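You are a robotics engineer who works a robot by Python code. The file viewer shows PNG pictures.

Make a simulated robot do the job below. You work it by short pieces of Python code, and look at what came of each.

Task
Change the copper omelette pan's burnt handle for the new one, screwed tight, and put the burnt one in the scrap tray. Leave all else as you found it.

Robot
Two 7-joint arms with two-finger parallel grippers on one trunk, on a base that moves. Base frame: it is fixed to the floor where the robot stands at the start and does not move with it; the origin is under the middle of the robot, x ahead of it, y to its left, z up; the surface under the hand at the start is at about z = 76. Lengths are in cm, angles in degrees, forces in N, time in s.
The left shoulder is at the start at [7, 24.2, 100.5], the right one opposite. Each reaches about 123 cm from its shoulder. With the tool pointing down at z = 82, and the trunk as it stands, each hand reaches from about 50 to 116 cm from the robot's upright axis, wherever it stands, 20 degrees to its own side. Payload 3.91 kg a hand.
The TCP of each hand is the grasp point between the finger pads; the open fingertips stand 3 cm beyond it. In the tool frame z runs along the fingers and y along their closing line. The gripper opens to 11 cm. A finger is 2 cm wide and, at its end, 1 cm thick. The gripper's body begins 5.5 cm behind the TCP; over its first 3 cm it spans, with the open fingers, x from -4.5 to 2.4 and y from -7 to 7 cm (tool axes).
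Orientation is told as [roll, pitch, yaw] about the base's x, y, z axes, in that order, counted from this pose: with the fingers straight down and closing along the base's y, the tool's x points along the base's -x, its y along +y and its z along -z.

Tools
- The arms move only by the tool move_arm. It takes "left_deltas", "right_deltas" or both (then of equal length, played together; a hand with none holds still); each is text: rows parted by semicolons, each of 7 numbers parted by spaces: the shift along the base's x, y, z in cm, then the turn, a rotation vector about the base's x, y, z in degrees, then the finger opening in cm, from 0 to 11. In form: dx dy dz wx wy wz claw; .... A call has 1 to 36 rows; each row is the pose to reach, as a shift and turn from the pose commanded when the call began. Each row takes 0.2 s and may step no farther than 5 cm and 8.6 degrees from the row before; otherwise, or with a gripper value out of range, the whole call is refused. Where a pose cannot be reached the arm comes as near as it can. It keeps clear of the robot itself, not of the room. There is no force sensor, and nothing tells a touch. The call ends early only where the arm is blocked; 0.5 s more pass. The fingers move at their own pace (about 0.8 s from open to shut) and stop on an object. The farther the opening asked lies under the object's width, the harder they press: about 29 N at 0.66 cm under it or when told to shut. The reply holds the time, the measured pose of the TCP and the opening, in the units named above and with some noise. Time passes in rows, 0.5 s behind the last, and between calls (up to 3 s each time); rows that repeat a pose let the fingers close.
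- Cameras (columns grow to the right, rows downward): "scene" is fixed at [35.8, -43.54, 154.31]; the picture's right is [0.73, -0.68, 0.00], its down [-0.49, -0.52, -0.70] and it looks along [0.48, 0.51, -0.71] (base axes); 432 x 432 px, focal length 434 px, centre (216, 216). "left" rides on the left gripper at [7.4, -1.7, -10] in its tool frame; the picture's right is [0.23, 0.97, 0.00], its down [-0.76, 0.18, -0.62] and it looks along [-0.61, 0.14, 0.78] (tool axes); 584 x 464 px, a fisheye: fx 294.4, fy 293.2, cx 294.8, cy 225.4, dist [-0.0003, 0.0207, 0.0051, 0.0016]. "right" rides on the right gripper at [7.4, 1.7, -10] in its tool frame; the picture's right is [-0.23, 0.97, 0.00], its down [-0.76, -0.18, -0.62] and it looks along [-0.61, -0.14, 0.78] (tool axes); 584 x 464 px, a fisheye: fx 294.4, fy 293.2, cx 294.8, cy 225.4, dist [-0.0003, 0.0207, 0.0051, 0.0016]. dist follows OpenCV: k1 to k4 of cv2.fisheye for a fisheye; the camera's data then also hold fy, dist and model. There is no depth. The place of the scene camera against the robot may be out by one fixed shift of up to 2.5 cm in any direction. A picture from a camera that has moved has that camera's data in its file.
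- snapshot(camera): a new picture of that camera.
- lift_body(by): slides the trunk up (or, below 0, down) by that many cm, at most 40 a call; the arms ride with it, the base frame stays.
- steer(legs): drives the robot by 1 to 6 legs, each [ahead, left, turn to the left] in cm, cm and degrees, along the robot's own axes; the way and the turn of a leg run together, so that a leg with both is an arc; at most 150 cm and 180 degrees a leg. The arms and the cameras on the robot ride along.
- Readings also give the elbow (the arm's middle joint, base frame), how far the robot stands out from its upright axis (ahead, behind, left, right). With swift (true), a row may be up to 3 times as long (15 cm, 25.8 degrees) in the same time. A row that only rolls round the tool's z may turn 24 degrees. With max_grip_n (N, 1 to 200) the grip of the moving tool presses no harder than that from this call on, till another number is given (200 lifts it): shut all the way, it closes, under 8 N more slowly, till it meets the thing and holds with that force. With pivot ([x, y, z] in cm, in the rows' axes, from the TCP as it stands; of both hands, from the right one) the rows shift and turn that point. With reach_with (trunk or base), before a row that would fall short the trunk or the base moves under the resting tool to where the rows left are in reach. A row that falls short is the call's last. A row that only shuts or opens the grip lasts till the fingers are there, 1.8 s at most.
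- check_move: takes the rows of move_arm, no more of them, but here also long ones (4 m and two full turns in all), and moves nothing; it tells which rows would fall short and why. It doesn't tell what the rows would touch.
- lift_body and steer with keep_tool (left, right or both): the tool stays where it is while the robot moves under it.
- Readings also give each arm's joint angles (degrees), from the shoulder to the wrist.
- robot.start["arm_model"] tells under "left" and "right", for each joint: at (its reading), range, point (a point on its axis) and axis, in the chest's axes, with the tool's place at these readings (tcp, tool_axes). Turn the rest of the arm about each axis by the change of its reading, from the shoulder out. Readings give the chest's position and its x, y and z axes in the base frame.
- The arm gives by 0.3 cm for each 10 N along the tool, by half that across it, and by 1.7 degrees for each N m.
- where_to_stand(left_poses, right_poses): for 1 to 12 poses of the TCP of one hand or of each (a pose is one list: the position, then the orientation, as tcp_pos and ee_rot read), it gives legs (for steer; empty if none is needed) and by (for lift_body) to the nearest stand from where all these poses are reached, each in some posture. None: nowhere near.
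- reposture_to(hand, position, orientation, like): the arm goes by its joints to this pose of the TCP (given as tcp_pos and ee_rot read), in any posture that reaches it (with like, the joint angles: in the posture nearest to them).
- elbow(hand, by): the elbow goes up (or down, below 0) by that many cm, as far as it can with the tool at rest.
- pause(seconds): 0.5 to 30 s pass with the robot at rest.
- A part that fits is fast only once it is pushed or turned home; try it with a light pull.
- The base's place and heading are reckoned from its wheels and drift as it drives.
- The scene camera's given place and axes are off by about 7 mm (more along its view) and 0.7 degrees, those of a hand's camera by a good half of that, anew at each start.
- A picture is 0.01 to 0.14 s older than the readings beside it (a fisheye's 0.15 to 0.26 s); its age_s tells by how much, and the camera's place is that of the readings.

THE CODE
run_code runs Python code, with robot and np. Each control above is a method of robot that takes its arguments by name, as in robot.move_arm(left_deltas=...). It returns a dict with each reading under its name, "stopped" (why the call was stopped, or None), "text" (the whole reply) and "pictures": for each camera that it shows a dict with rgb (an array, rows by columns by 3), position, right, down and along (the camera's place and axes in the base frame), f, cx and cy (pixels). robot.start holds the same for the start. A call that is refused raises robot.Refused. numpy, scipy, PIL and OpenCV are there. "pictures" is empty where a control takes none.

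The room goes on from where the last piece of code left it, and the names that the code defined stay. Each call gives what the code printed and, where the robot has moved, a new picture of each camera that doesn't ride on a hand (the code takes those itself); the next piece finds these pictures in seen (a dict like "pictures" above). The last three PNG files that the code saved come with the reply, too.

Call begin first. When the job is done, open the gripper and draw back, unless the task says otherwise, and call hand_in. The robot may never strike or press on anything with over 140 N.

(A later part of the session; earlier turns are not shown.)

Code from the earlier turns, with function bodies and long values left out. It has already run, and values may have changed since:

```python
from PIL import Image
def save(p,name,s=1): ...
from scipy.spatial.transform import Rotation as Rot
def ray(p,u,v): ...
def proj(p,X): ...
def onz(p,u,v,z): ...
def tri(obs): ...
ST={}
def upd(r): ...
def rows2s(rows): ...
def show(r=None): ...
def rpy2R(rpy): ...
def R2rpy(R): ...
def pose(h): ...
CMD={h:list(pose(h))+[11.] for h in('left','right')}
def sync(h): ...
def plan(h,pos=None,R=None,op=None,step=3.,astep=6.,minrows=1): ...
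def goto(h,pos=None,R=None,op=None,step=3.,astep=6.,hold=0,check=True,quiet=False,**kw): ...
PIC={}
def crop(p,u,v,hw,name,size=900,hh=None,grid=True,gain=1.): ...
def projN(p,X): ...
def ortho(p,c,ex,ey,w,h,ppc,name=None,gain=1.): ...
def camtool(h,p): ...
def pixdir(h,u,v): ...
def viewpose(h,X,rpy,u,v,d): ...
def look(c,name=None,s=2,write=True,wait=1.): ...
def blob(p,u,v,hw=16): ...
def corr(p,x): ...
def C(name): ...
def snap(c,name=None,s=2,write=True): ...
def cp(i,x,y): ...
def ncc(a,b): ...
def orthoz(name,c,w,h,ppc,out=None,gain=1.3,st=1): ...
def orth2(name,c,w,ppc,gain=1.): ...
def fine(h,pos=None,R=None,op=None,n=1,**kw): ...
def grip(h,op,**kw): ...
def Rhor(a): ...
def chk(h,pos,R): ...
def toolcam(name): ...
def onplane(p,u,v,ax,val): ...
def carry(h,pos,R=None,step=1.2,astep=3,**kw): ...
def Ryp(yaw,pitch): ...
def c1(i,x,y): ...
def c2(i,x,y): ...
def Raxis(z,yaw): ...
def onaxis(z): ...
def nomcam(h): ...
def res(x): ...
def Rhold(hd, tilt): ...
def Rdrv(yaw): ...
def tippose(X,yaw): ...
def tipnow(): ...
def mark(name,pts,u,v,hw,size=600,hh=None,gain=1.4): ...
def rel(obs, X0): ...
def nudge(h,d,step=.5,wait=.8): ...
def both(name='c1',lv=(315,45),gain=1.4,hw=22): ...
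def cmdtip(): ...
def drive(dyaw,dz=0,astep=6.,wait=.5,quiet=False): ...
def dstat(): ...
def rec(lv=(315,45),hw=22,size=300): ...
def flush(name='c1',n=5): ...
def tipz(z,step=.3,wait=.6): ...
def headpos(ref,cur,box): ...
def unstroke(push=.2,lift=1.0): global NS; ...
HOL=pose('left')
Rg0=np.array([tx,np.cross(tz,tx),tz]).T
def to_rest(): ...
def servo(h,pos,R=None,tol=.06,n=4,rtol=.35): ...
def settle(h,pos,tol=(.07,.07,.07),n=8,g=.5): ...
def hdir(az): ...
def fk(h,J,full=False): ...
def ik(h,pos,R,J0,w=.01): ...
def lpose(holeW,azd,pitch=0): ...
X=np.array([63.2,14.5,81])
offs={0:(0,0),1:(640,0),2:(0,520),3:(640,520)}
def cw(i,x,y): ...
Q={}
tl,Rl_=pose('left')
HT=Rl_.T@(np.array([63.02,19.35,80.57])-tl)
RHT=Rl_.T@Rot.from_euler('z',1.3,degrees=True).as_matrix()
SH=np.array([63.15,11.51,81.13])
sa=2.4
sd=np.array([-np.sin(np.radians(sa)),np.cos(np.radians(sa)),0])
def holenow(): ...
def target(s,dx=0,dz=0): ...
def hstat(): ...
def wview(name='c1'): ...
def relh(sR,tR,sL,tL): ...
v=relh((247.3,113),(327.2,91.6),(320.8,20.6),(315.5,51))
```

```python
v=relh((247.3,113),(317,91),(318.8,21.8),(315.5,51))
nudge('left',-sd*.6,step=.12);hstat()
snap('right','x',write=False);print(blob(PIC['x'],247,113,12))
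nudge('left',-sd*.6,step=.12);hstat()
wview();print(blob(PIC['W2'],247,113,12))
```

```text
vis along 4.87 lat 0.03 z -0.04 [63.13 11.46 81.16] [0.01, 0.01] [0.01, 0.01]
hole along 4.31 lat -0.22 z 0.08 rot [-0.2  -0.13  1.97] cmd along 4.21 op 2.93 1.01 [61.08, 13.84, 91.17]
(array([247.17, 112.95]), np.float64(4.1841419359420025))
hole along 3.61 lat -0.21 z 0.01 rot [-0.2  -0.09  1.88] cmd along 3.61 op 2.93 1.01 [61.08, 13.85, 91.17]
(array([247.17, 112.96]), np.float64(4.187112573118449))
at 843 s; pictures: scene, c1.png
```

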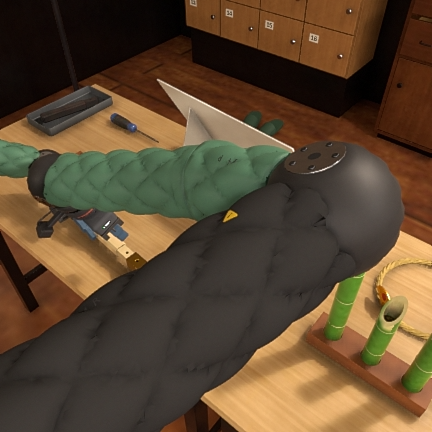

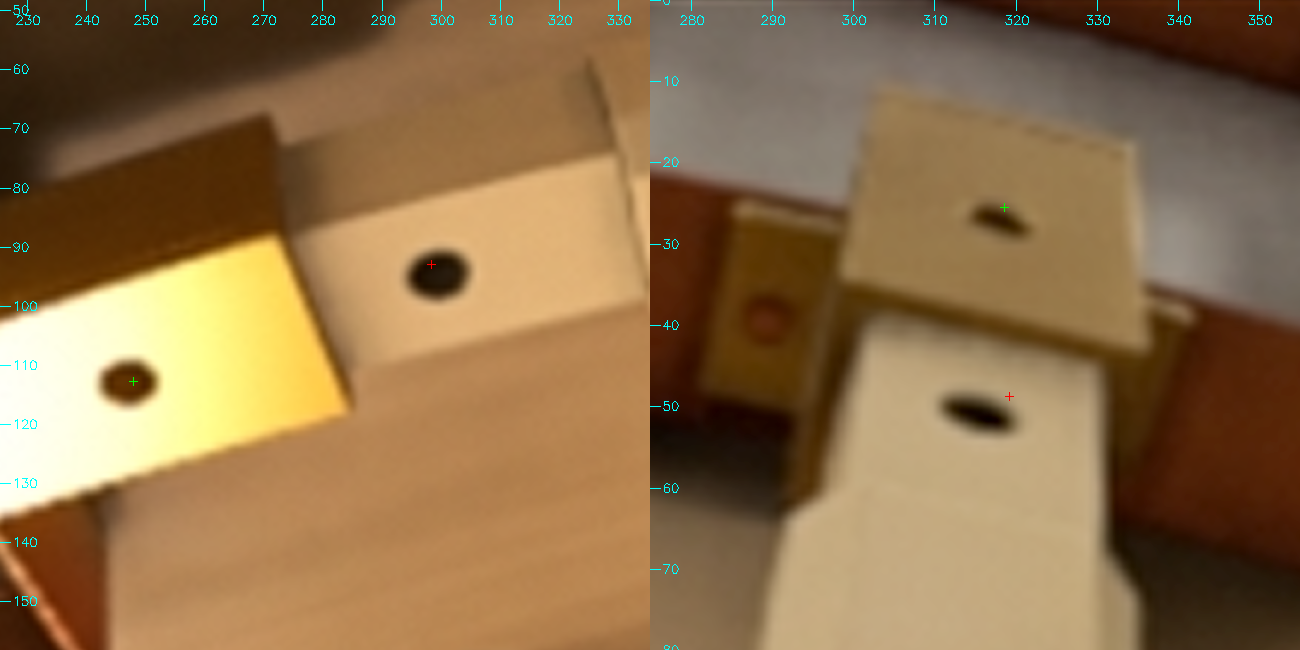

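```python
for i in range(6):
    nudge('left',-sd*.55,step=.12);hstat()
    snap('right','x',write=False)
    try: b=blob(PIC['x'],247,113,12)[0]
    except Exception as ex: print('no blob');break
    print(b)
    if np.linalg.norm(b-[247.17,112.95])>1.5: break
wview()
```

```text
hole along 3.06 lat -0.30 z -0.11 rot [-0.2  -0.13  2.07] cmd along 3.06 op 2.93 1.01 [61.08, 13.84, 91.17]
[247.17 112.91]
hole along 2.59 lat -0.26 z -0.09 rot [ 0.   -0.12  2.17] cmd along 2.51 op 2.93 1.01 [61.08, 13.84, 91.17]
[247.11 112.81]
hole along 1.95 lat -0.20 z 0.06 rot [-0.2  -0.13  2.17] cmd along 1.96 op 2.93 1.01 [61.08, 13.84, 91.17]
[247.05 112.71]
hole along 1.26 lat -0.28 z -0.01 rot [-0.2  -0.13  2.17] cmd along 1.41 op 2.93 1.01 [61.08, 13.84, 91.17]
[246.98 112.59]
hole along 0.77 lat -0.34 z 0.01 rot [-0.2  -0.13  2.17] cmd along 0.86 op 2.93 1.01 [61.09, 13.84, 91.17]
[247.01 112.51]
hole along 0.43 lat -0.26 z 0.03 rot [-0.2  -0.13  2.27] cmd along 0.31 op 2.93 1.01 [61.08, 13.84, 91.17]
[247.02 112.48]
at 856 s; pictures: scene, c1.png
```

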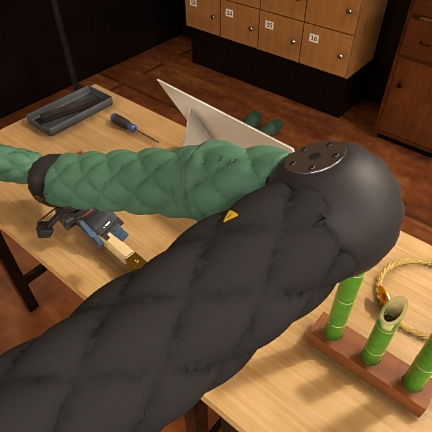

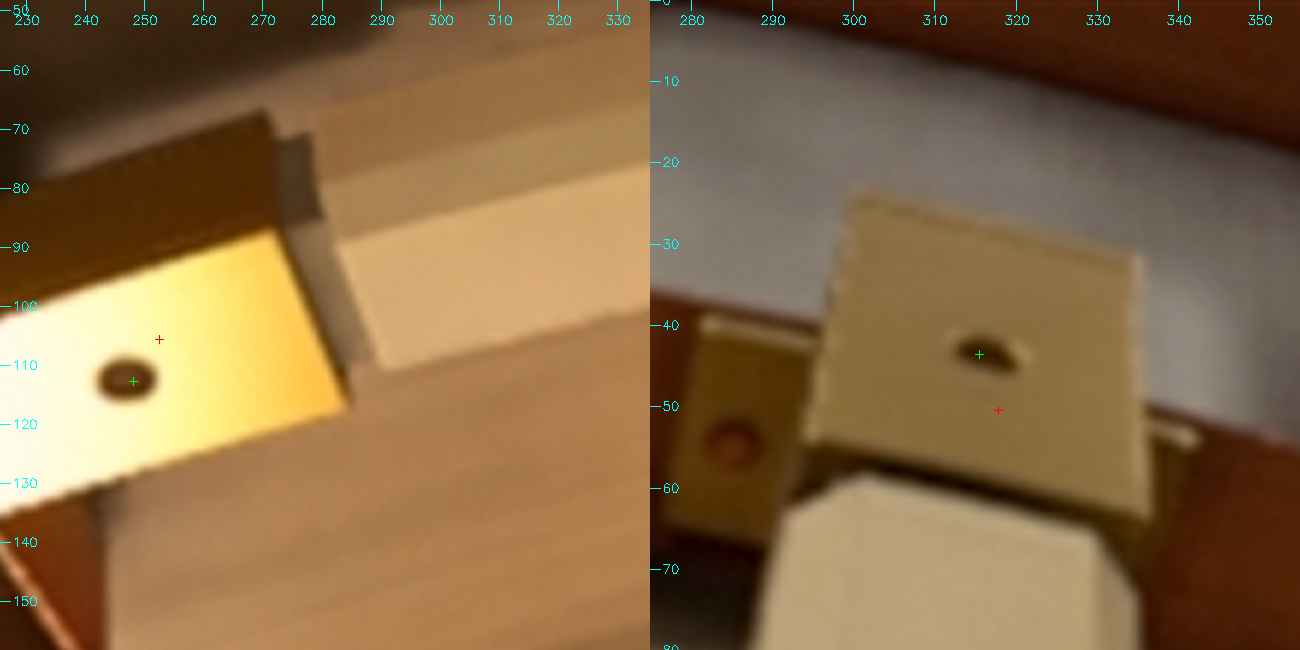

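```python
ims=[]
for d in (.3,.3,.3):
    nudge('left',-sd*d+[.03,0,0],step=.1);hstat()
    snap('right','x',write=False);print(blob(PIC['x'],245,113,12)[0]);ims.append(crop(PIC['x'],265,100,35,None,size=430,gain=1.))
Image.fromarray(np.hstack(ims)).save('c2.png')
wview()
```

```text
hole along 0.04 lat -0.32 z -0.02 rot [-0.1  -0.12  1.97] cmd along 0.01 op 2.93 1.01 [61.08, 13.84, 91.17]
[246.97 112.45]
hole along -0.20 lat -0.27 z -0.05 rot [-0.1  -0.12  1.97] cmd along -0.29 op 2.93 1.01 [61.08, 13.85, 91.17]
[246.17 113.01]
hole along -0.63 lat -0.24 z 0.02 rot [ 0.1  -0.12  1.97] cmd along -0.59 op 2.93 1.01 [61.08, 13.84, 91.17]
[242.59 113.91]
at 861 s; pictures: scene, c2.png, c1.png
```

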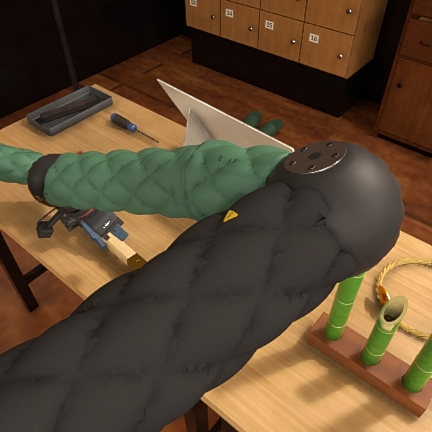

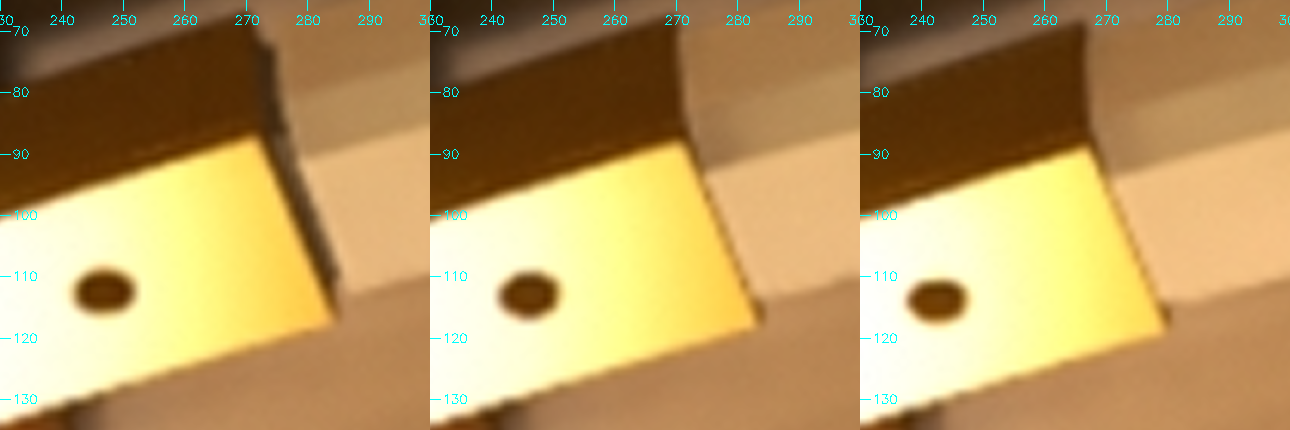

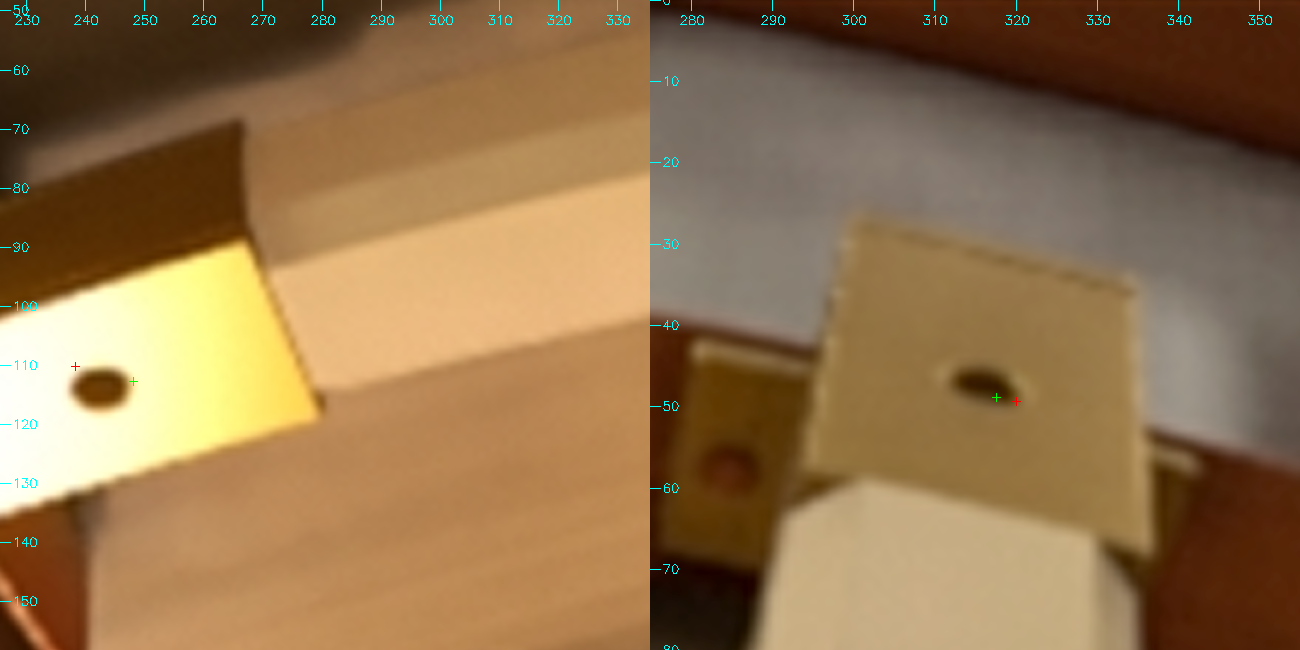

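```python
carry('right',[63.2,9,91],[0,0,30],astep=4,quiet=True)
carry('right',[63.2,10,89],[0,0,92],astep=4,quiet=True)
carry('right',[63.1,11.1,86.3],step=.6,quiet=True)
upd(robot.pause(seconds=.7))
def sview(name='c1'):
    snap('left','e1',write=False);snap('right','e2',write=False)
    Image.fromarray(np.hstack([mark('e1',[],317,38,22,size=650,gain=1.5),mark('e2',[],288,172,22,size=650,gain=1.2)])).save(name+'.png')
    print(ST['right_tcp_pos'],ST['right_ee_rot'],'cmd',CMD['right'][0],ST['right_opening'],'L',ST['left_tcp_pos'])
sview()
Image.fromarray(np.hstack([mark('screwrefL',[],317,38,22,size=650,gain=1.5),mark('screwref',[],288,172,22,size=650,gain=1.2)])).save('c2.png')
```

```text
[63.33, 10.97, 86.14] [0.0, -0.1, 91.8] cmd [63.1 11.1 86.3] 1.01 L [62.73, 24.14, 80.39]
at 869 s; pictures: scene, c1.png, c2.png
```

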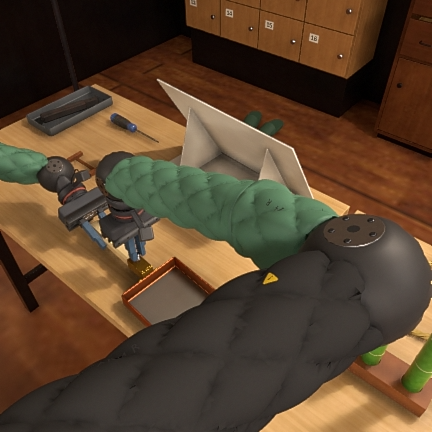

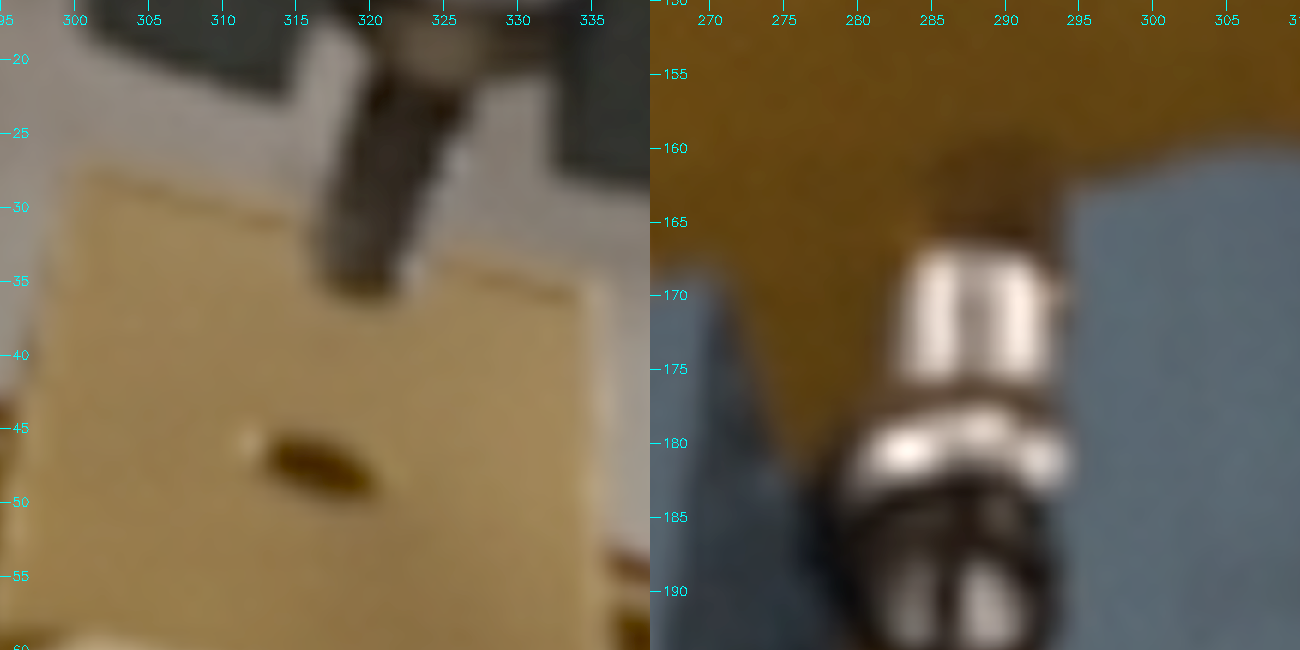

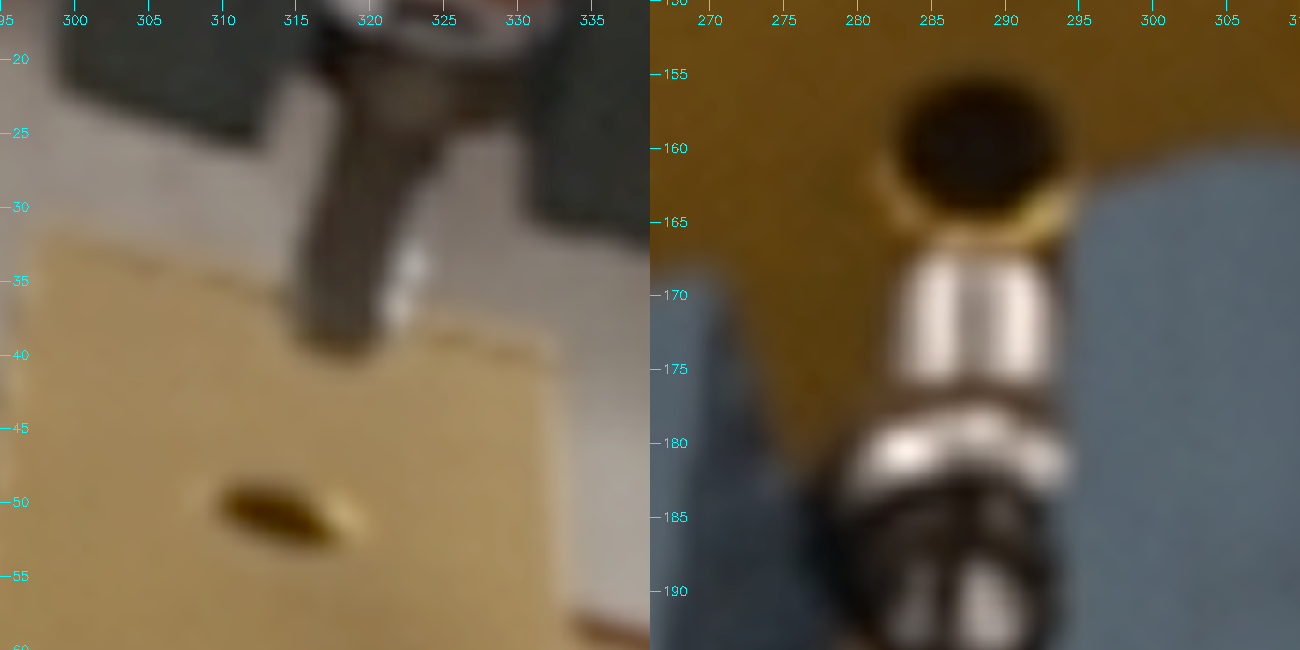

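```python
X0=np.array([63.2,11.15,81.05]);w1=np.array([1,1])
print('ref',rel([('screwrefL',(314,51),(318.3,39.2),w1),('screwref',(288.3,160),(288,170.3),w1)],X0))
d,e=rel([('e1',(316,47.4),(319.8,35),w1),('e2',(289.2,164.3),(288,170.3),w1)],X0);print(d,e)
ALIGN=pose('right')[0]-d;print('TCP with tip at the hole mouth',ALIGN)
nudge('right',-d+[0,0,.3],step=.2)
settle('right',ALIGN+[0,0,.3],tol=(.05,.05,.12),n=10)
sview()
```

```text
ref (array([-0.  ,  0.09,  1.04]), array([-0.57, -0.23,  0.47, -0.06]))
[ 0.01 -0.15  0.97] [-0.23 -0.1   0.19 -0.03]
TCP with tip at the hole mouth [63.32 11.12 85.17]
right settle 3 [63.33 11.14 85.53] err [0.01 0.02 0.06] [0.0, -0.1, 91.8]
[63.33, 11.14, 85.53] [0.0, -0.1, 91.8] cmd [63.12 11.13 85.51] 1.01 L [62.73, 24.14, 80.39]
at 874 s; pictures: scene, c1.png
```

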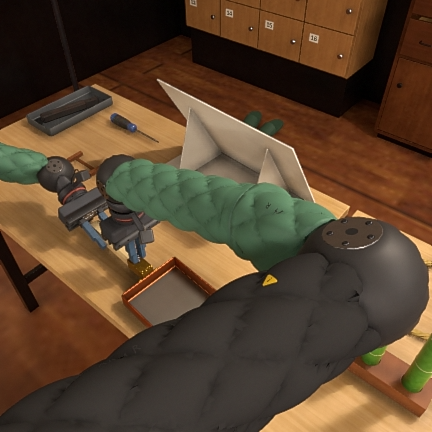

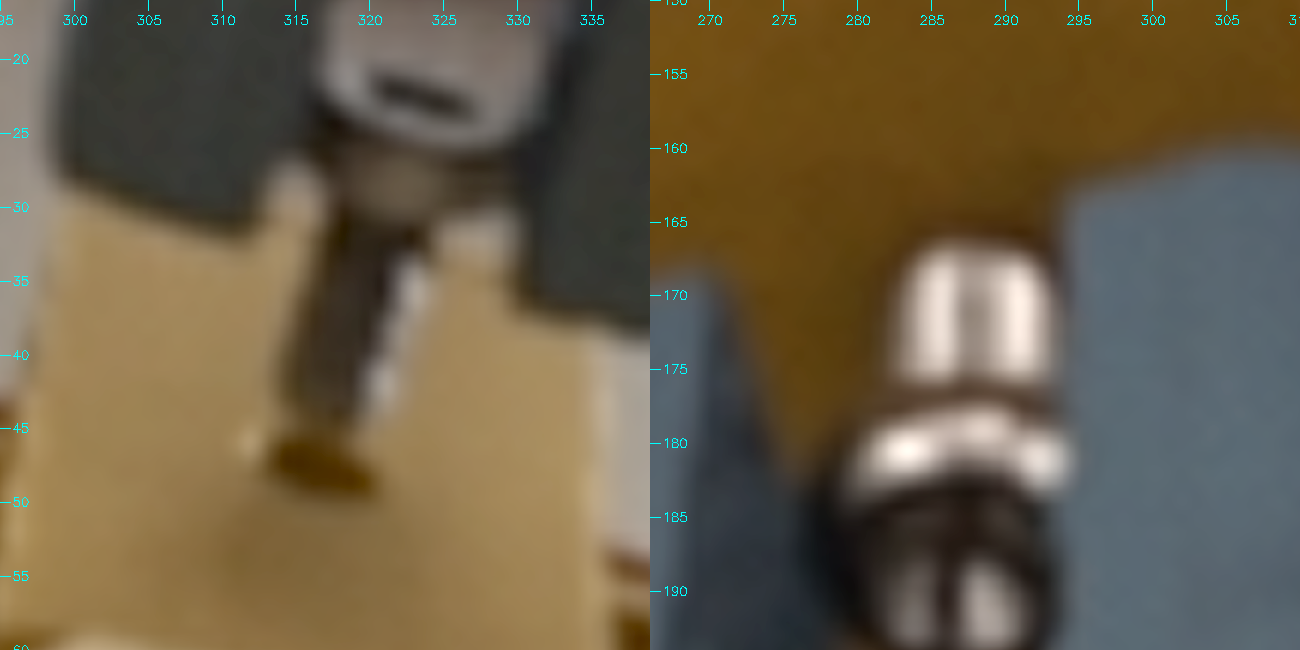

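```python
nudge('right',np.array([0,0,-.5]),step=.12)
sview()
```

```text
[63.37, 11.03, 84.95] [0.0, -0.1, 91.8] cmd [63.12 11.13 85.01] 1.01 L [62.73, 24.14, 80.39]
at 876 s; pictures: scene, c1.png
```

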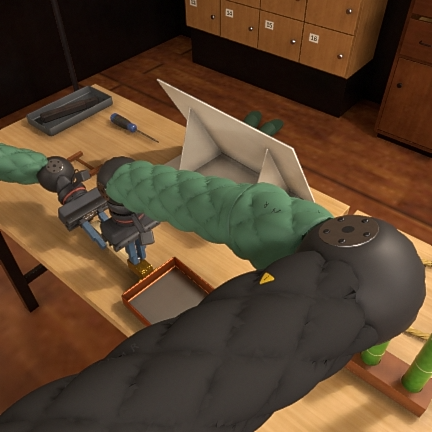

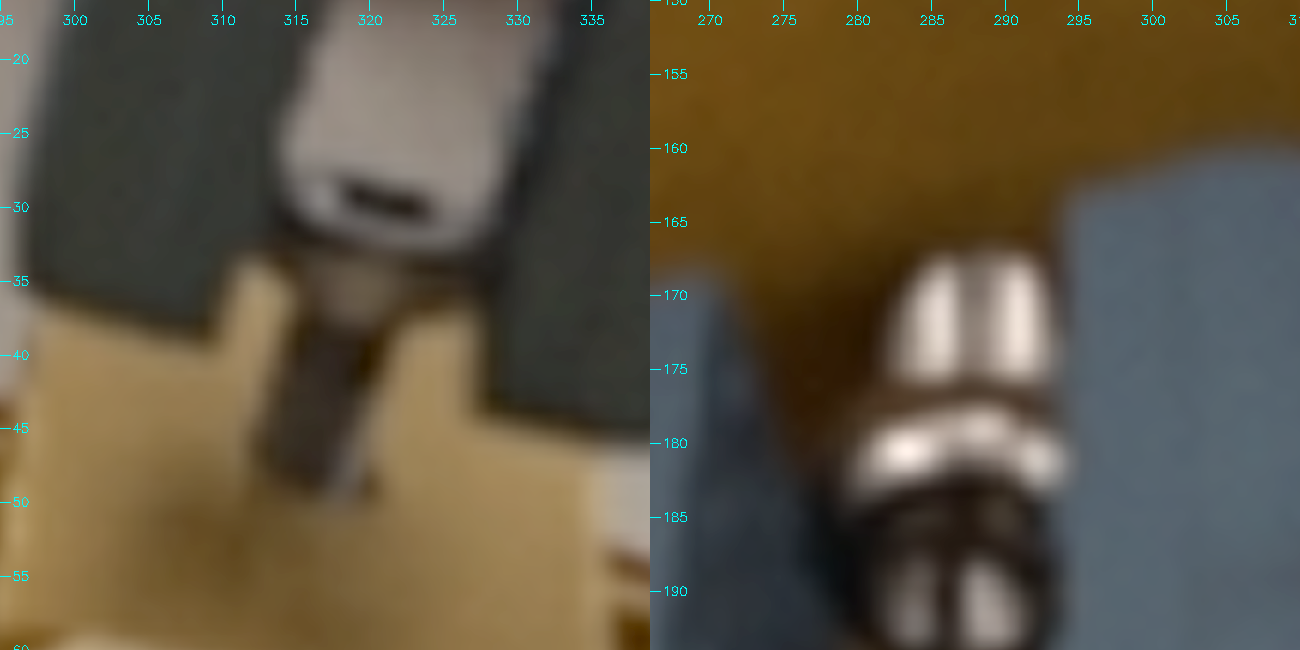

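```python
nudge('right',np.array([-.04,.04,-.33]),step=.1);print(ST['right_tcp_pos'])
nudge('right',np.array([0,0,-.33]),step=.1)
sview()
```

```text
[63.19, 11.28, 84.62]
[63.23, 11.23, 84.31] [0.0, 0.1, 91.9] cmd [63.08 11.17 84.35] 1.01 L [62.74, 24.15, 80.38]
at 880 s; pictures: scene, c1.png
```

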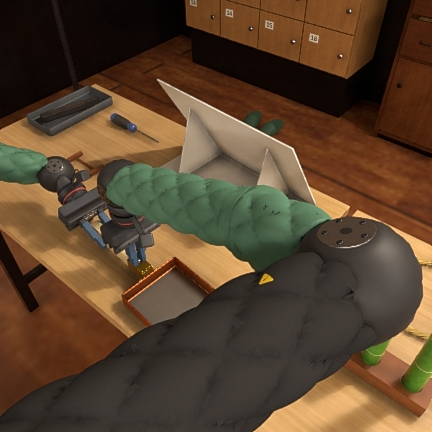

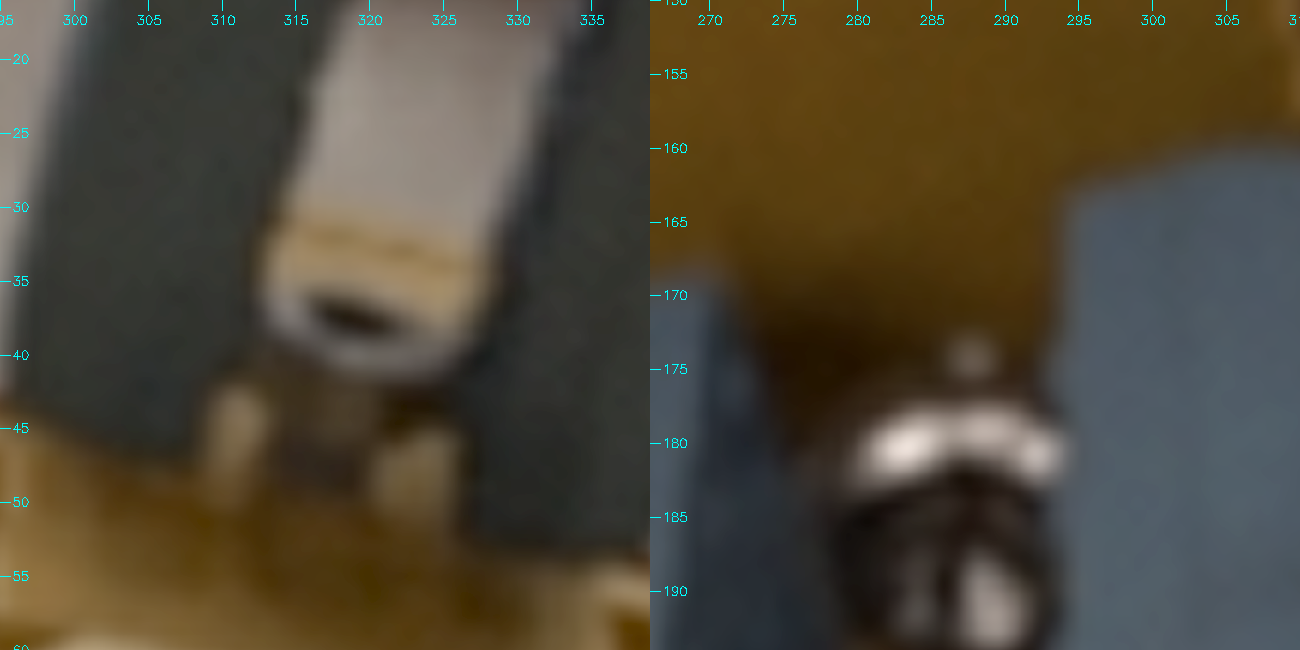

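```python
grip('right',2.4)
goto('right',CMD['right'][0]+[0,0,4],step=.6,quiet=True)
grip('right',4.3,max_grip_n=200)
look('left','f1',write=False);snap('right','f2',write=False)
goto('right',[63.2,11.1,88],[0,0,30],quiet=True);look('right','f3',write=False)
goto('right',[63.2,11.1,88],[0,0,-45],quiet=True);look('right','f4',write=False)
X1=np.array([63.22,11.18,81.8])
Image.fromarray(np.vstack([np.hstack([mark('f1',[],317,42,22,size=450,gain=1.4),mark('s1l',[],315,45,22,size=450,gain=1.4),mark('p1' if False else 'q0',[],315,45,22,size=450,gain=1.4)]),np.hstack([orth2(n,X1,2.25,200) for n in('f2','f3','f4')])])).save('c1.png')
```

```text
right grip 2.4 [63.24, 11.29, 84.39] [0.1, 0.1, 91.8] None
right grip 4.29 [63.41, 11.26, 88.18] [0.1, 0.2, 91.9] None
at 893 s; pictures: scene, c1.png
```

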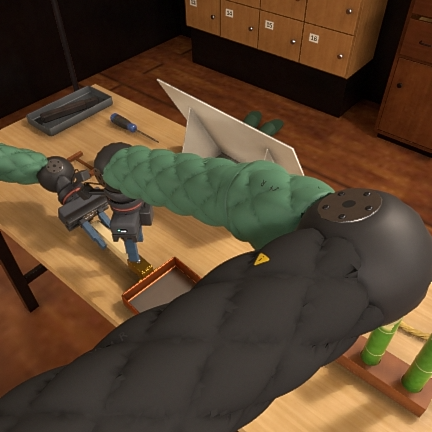

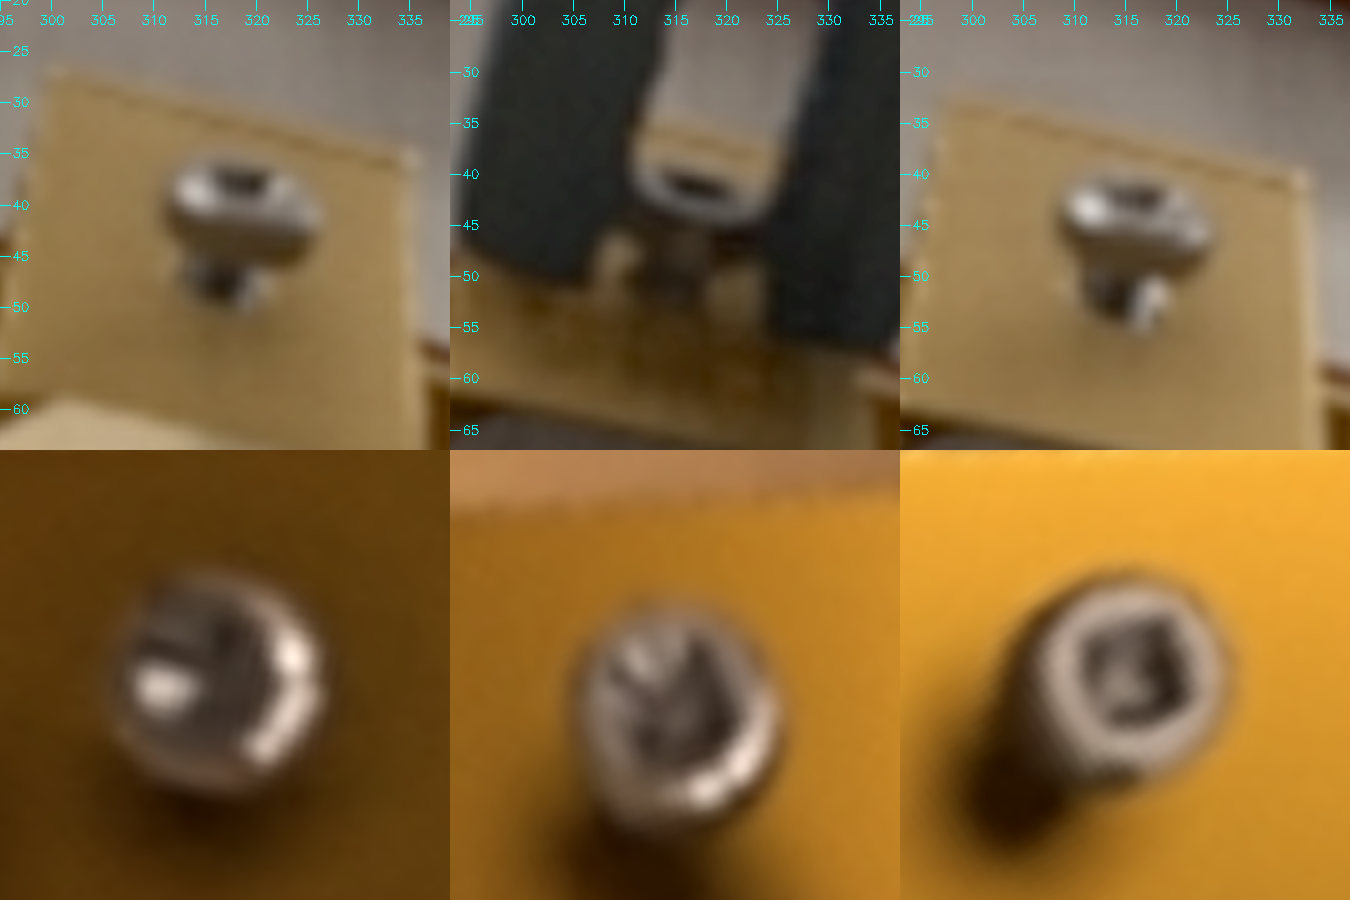

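```python
goto('right',[63.5,6,100],[0,0,40],quiet=True)
LHOLD=[CMD['left'][0].copy(),CMD['left'][1].copy()];LHOLDM=pose('left')
grip('left',5.2)
snap('left','f5',write=False)
goto('left',CMD['left'][0]+[0,3,8],step=1.2,quiet=True)
goto('left',[72,45,97],[0,0,70],op=5.5,quiet=True)
goto('left',[86,60,94],Rg0,quiet=True)
upd(robot.pause(seconds=.7));sync('left')
Tp=np.array([94.62,63.72,79.1])
fine('left',Tp+[0,0,8],Rg0)
snap('left','g1',write=False)
Image.fromarray(np.hstack([crop(PIC[n],300,140,110,None,size=440,hh=140,gain=1.5) for n in('f5','park2','g1')])).save('c1.png');show()
```

```text
left grip 5.25 [62.75, 24.15, 80.42] [0.0, 66.2, 92.4] None
left at [94.62 63.71 87.25] [0.0, -2.0, 99.8] err [ 0.   -0.01  0.15] [-0.29 -0.05  0.26] open 5.54 J [78.8, 50.6, -81.4, 56.3, 82.0, -85.8, 105.3]
left [94.62, 63.71, 87.25] [0.0, -2.0, 99.8] open 5.54 J [78.8, 50.6, -81.4, 56.3, 82.0, -85.8, 105.3] elb [43.87, 63.75, 111.33]
right [63.83, 5.93, 99.97] [0.0, 0.0, 39.9] open 4.29 J [105.6, 23.9, -105.1, 113.9, 99.2, -76.3, 47.2] elb [56.23, -43.08, 130.81]
t 909.1 stopped None chest [1.24, 0.31, 117.88] base [0.04, 0.25, -0.1]
at 909 s; pictures: scene, c1.png
```

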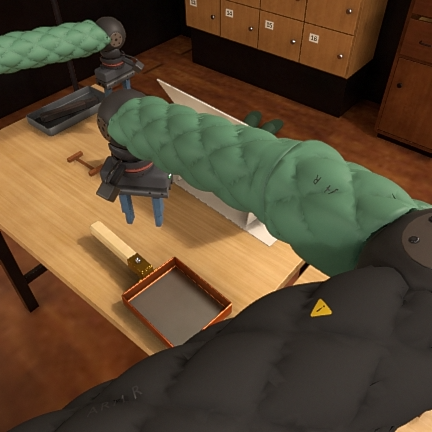

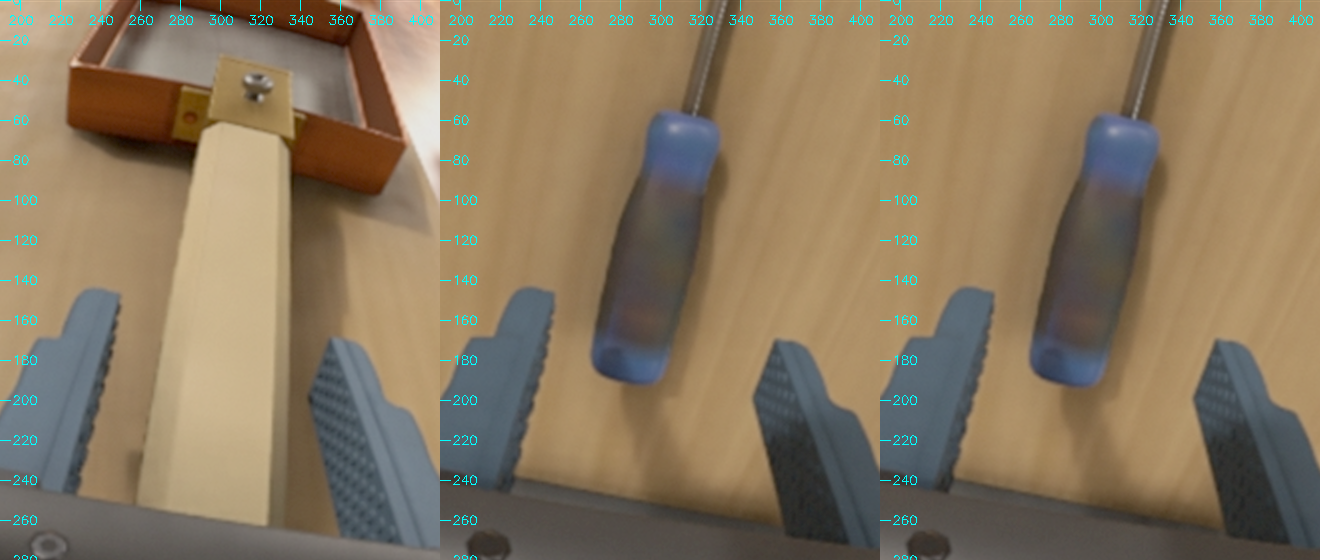

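```python
goto('left',Tp+[0,0,1.5],step=1.2,quiet=True)
goto('left',Tp+[0,0,-.05],step=.4);upd(robot.pause(seconds=.6));print(ST['left_tcp_pos'])
grip('left',0)
assert 2.7<ST['left_opening']<3.2
carry('left',Tp+[0,0,1.5],step=.5);look('left','g2',write=False)
carry('left',Tp+[0,0,6.5],quiet=True)
carry('left',[86,60,86.5],quiet=True)
carry('left',[79,48,87],[0,0,50],quiet=True)
carry('left',[77,38,88],[0,0,-30],quiet=True)
carry('left',[76,33,92],Rot.from_euler('z',-45,degrees=True).as_matrix()@rpy2R([0,-40,0]),quiet=True)
carry('left',HOL[0],Rhor(-50))
look('left','g3',write=False)
Image.fromarray(np.hstack([crop(PIC[n],300,140,110,None,size=340,hh=140,gain=1.5) for n in('park0','g2','g3','hl0')])).save('c1.png');show()
```

```text
left at [94.55 63.53 79.14] [0.0, -2.0, 99.8] err [-0.07 -0.19  0.09] [-0.29 -0.05  0.26] open 5.54 J [73.4, 48.4, -80.4, 52.7, 80.8, -80.9, 104.0]
[94.55, 63.54, 79.15]
left grip 2.91 [94.57, 63.59, 79.25] [-0.4, -2.1, 99.7] None
left at [94.65 63.53 80.81] [-0.5, -2.2, 99.7] err [ 0.03 -0.19  0.21] [-0.01 -0.51  0.14] open 2.91 J [74.2, 48.9, -80.0, 53.9, 80.3, -81.9, 104.6]
left at [72.45 29.65 97.06] [64.0, -89.7, -114.0] err [-0.24 -0.25  0.24] [ 0.27 -0.12 -0.  ] open 2.91 J [19.3, 64.3, -29.7, 118.5, 135.2, -12.6, -70.6]
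left [72.46, 29.64, 97.08] [53.4, -89.8, -103.6] open 2.91 J [19.4, 64.4, -29.8, 118.5, 135.2, -12.5, -70.5] elb [18.3, 71.91, 95.57]
right [63.79, 5.97, 100.0] [0.0, 0.0, 39.9] open 4.29 J [105.4, 23.8, -105.1, 113.6, 99.3, -76.3, 46.9] elb [56.41, -43.14, 130.55]
t 939.1 stopped None chest [0.91, 0.26, 118.08] base [0.04, 0.25, -0.1]
at 939 s; pictures: scene, c1.png
```

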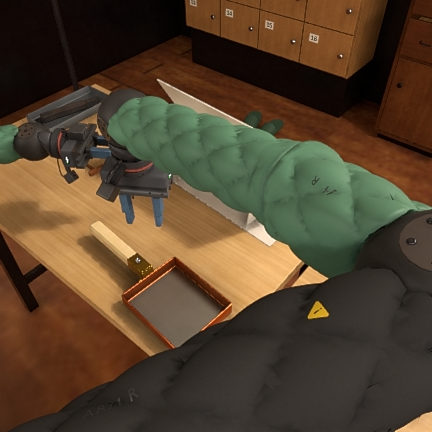

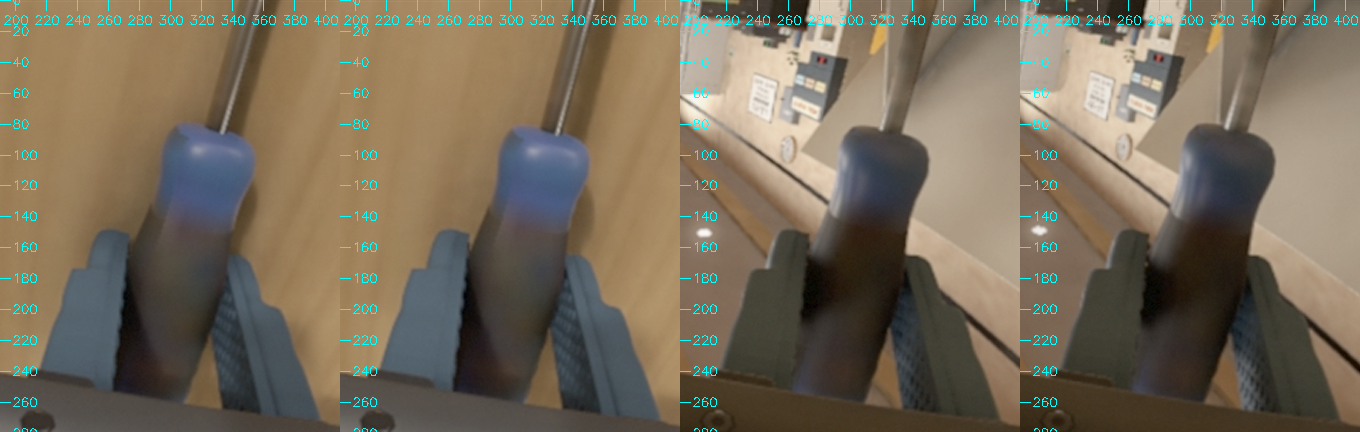

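```python
sync('left')
tl,Rl=pose('left');Gm=tl+1.6*Rl[:,2];print(Gm)
vs=[(Ryp(90,-30),Gm-[0,0,3],295,130,28),(Ryp(35,-30),Gm-[0,0,3],295,130,28),(Ryp(35,0),Gm+[0,0,5],295,150,20),(Ryp(90,10),Gm+[0,0,5],295,90,19)]
goto('right',[66,12,109],[0,0,60],op=9,quiet=True)
for i,(rpy,X,u,v,d) in enumerate(vs):
    t=viewpose('right',X,rpy,u,v,d)
    if i==2: goto('right',CMD['right'][0]+[0,0,6],quiet=True)
    r=goto('right',t,rpy,op=9,quiet=True)
    if r is None or r['stopped']: break
    look('right','V%d'%i,write=False)
Image.fromarray(np.hstack([crop(PIC['V%d'%i],295,130,60,None,size=480,hh=130,gain=1.6) for i in(0,1)])).save('c1.png')
Image.fromarray(np.hstack([crop(PIC['V%d'%i],295,110,70,None,size=600,hh=100,gain=1.6) for i in(2,3)])).save('c2.png')
```

```text
[73.48 28.41 97.08]
at 954 s; pictures: scene, c1.png, c2.png
```

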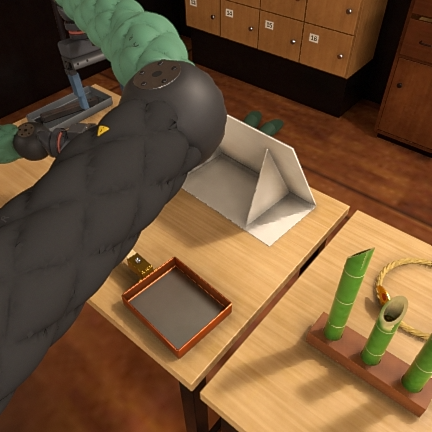

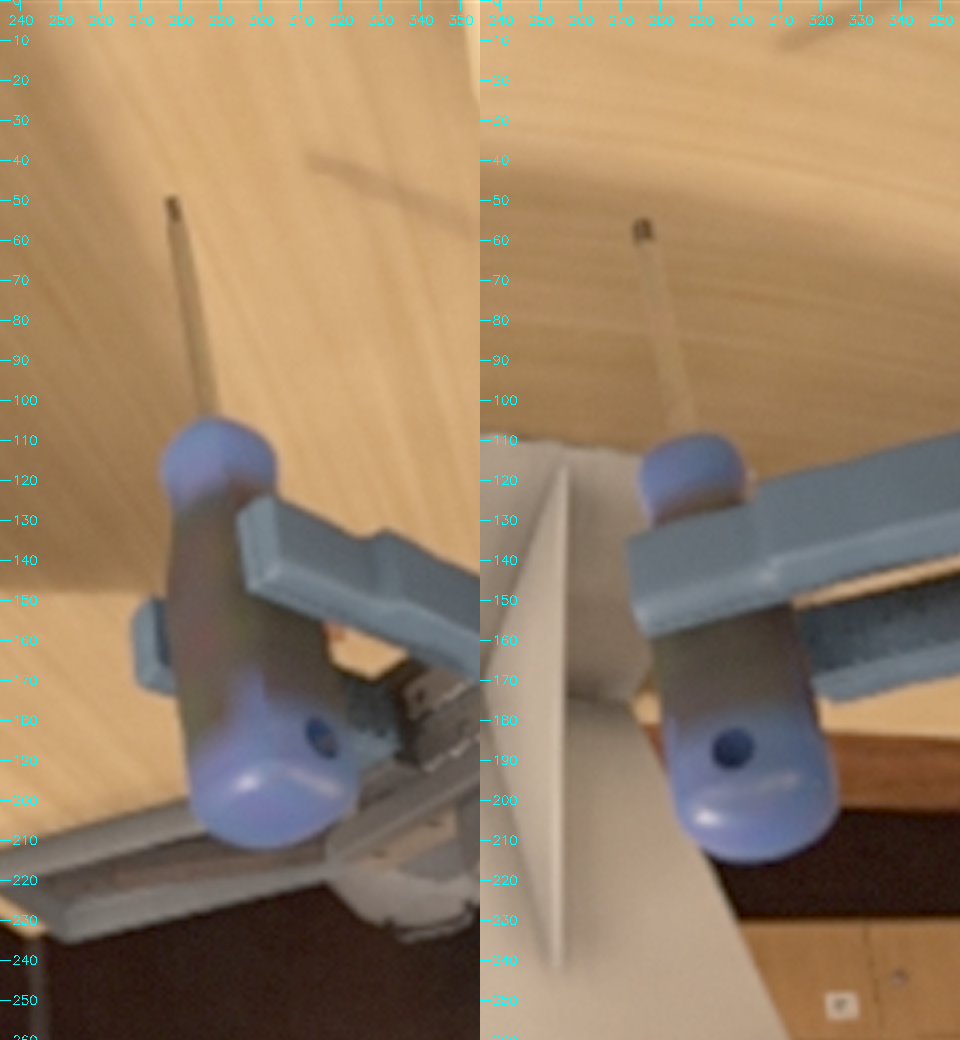

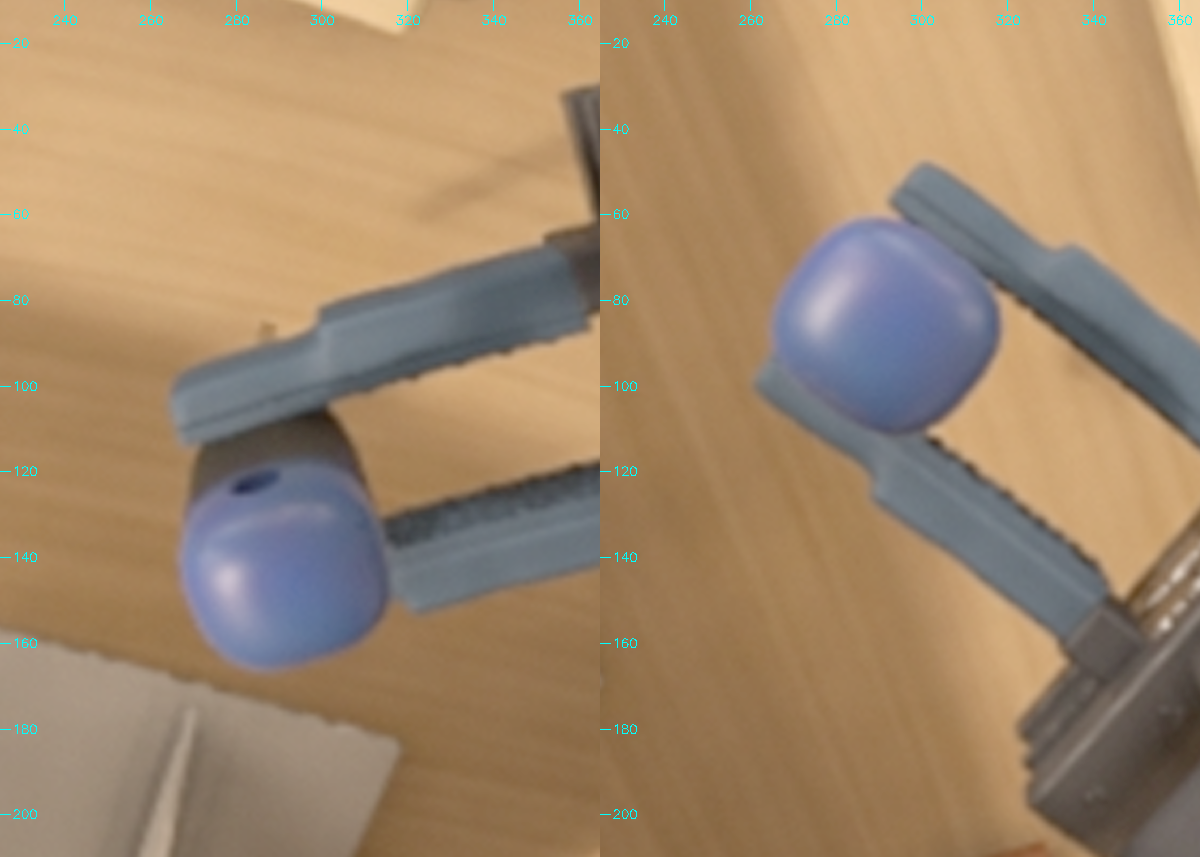

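```python
tipH=tri([c1(0,171,196),c1(1,641,218)]);print('tip',tipH)
holeH=tri([c1(0,321,737),c1(1,732,748),c2(2,254,482)]);print('hole',holeH)
buttH=tri([c1(0,273,785),c1(1,756,795),c2(2,285,568),c2(3,886,326)]);print('butt',buttH)
col=tri([c1(0,219,466),c1(1,692,479)]);print('collar',col)
a=buttH[0]-tipH[0];a/=np.linalg.norm(a);print(a)
Rh=Raxis(-a,40)
goto('right',onaxis(109),Rh,op=4.6,quiet=True)
fine('right',onaxis(101.8),Rh,op=4.6,step=1)
snap('right','h1',write=False);snap('left','h2',write=False)
q=toolcam('h1');t,R=pose('right');print(R.T@(tipH[0]-t),R.T@(holeH[0]-t))
Image.fromarray(np.hstack([mark('h1',[(holeH[0],(255,0,0)),(tipH[0],(255,0,0))],290,190,110,size=550,hh=150,gain=1.5),crop(PIC['h2'],300,190,110,None,size=550,hh=150,gain=1.7)])).save('c1.png')
```

```text
tip (array([73.73, 27.97, 81.58]), [0.02, 0.02])
hole (array([ 72.4 ,  27.54, 100.89]), [0.03, 0.07, 0.08])
butt (array([ 73.48,  28.5 , 101.2 ]), [0.04, 0.07, 0.09, 0.06])
collar (array([73.6 , 28.27, 92.73]), [0.02, 0.02])
[-0.01  0.03  1.  ]
right at [ 73.58  28.4  101.78] [-1.4, 0.3, 40.3] err [ 0.11 -0.12 -0.02] [0.28 0.07 0.3 ] open 4.59 J [99.4, -0.4, -97.6, 81.4, 99.2, -84.5, 40.5]
[ 0.06  0.07 20.21] [1.45 0.13 0.89]
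at 961 s; pictures: scene, c1.png
```

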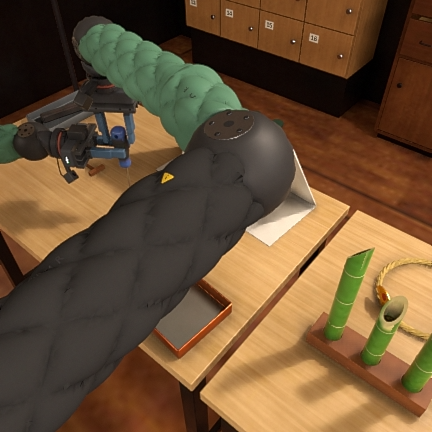

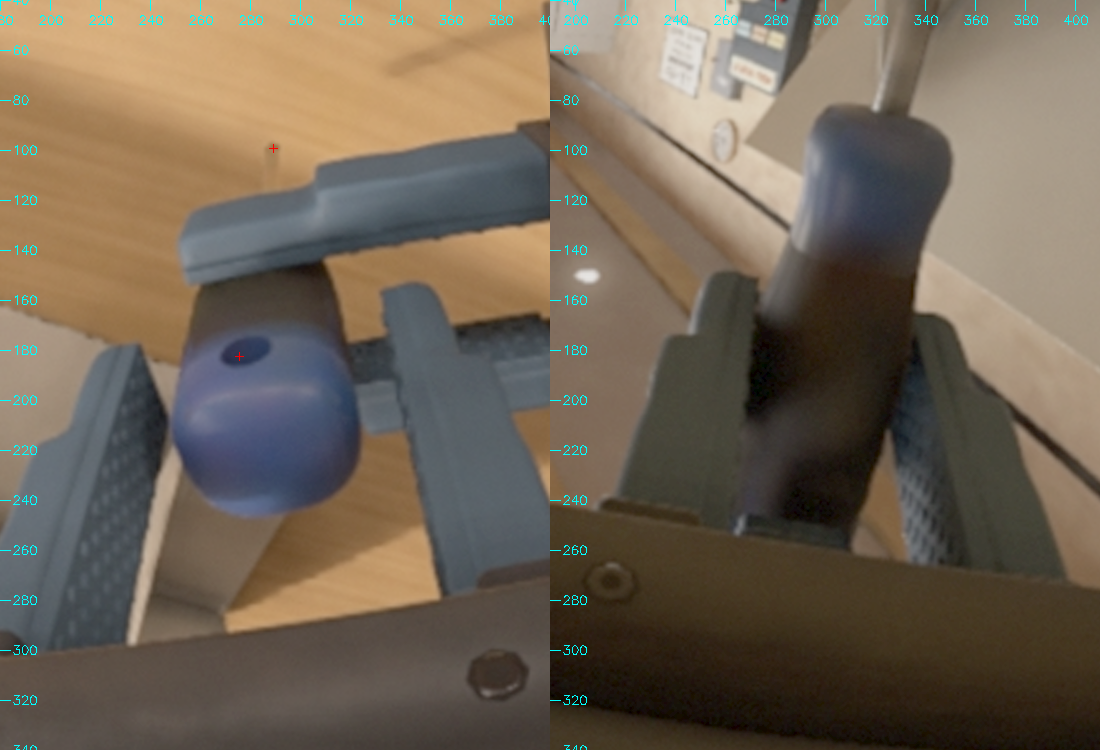

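```python
q=toolcam('h2');tl,Rl=pose('left');t,R=pose('right')
for sx in(1,-1):
  for yy in (2.3,3.3):
    Xw=t+R@[sx*.95,yy,3.03];Xl=Rl.T@(Xw-tl);print(sx,yy,Xl,proj(q,Xl))
for sy in(-1.5,1.5): print([proj(q,[xx,sy,-1]).round() for xx in(1,-1)])
crop(PIC['h2'],290,240,45,'c1',size=800,gain=2)
```

```text
1 2.3 [-1.72 -0.94 -0.5 ] [271.33 244.91]
1 3.3 [-1.7  -0.95 -1.5 ] [270.06 260.58]
-1 2.3 [-1.71  0.96 -0.52] [313.29 251.69]
-1 3.3 [-1.69  0.95 -1.52] [314.6  267.41]
[array([269., 198.]), array([260., 238.])]
[array([346., 212.]), array([331., 250.])]
at 961 s; pictures: c1.png
```

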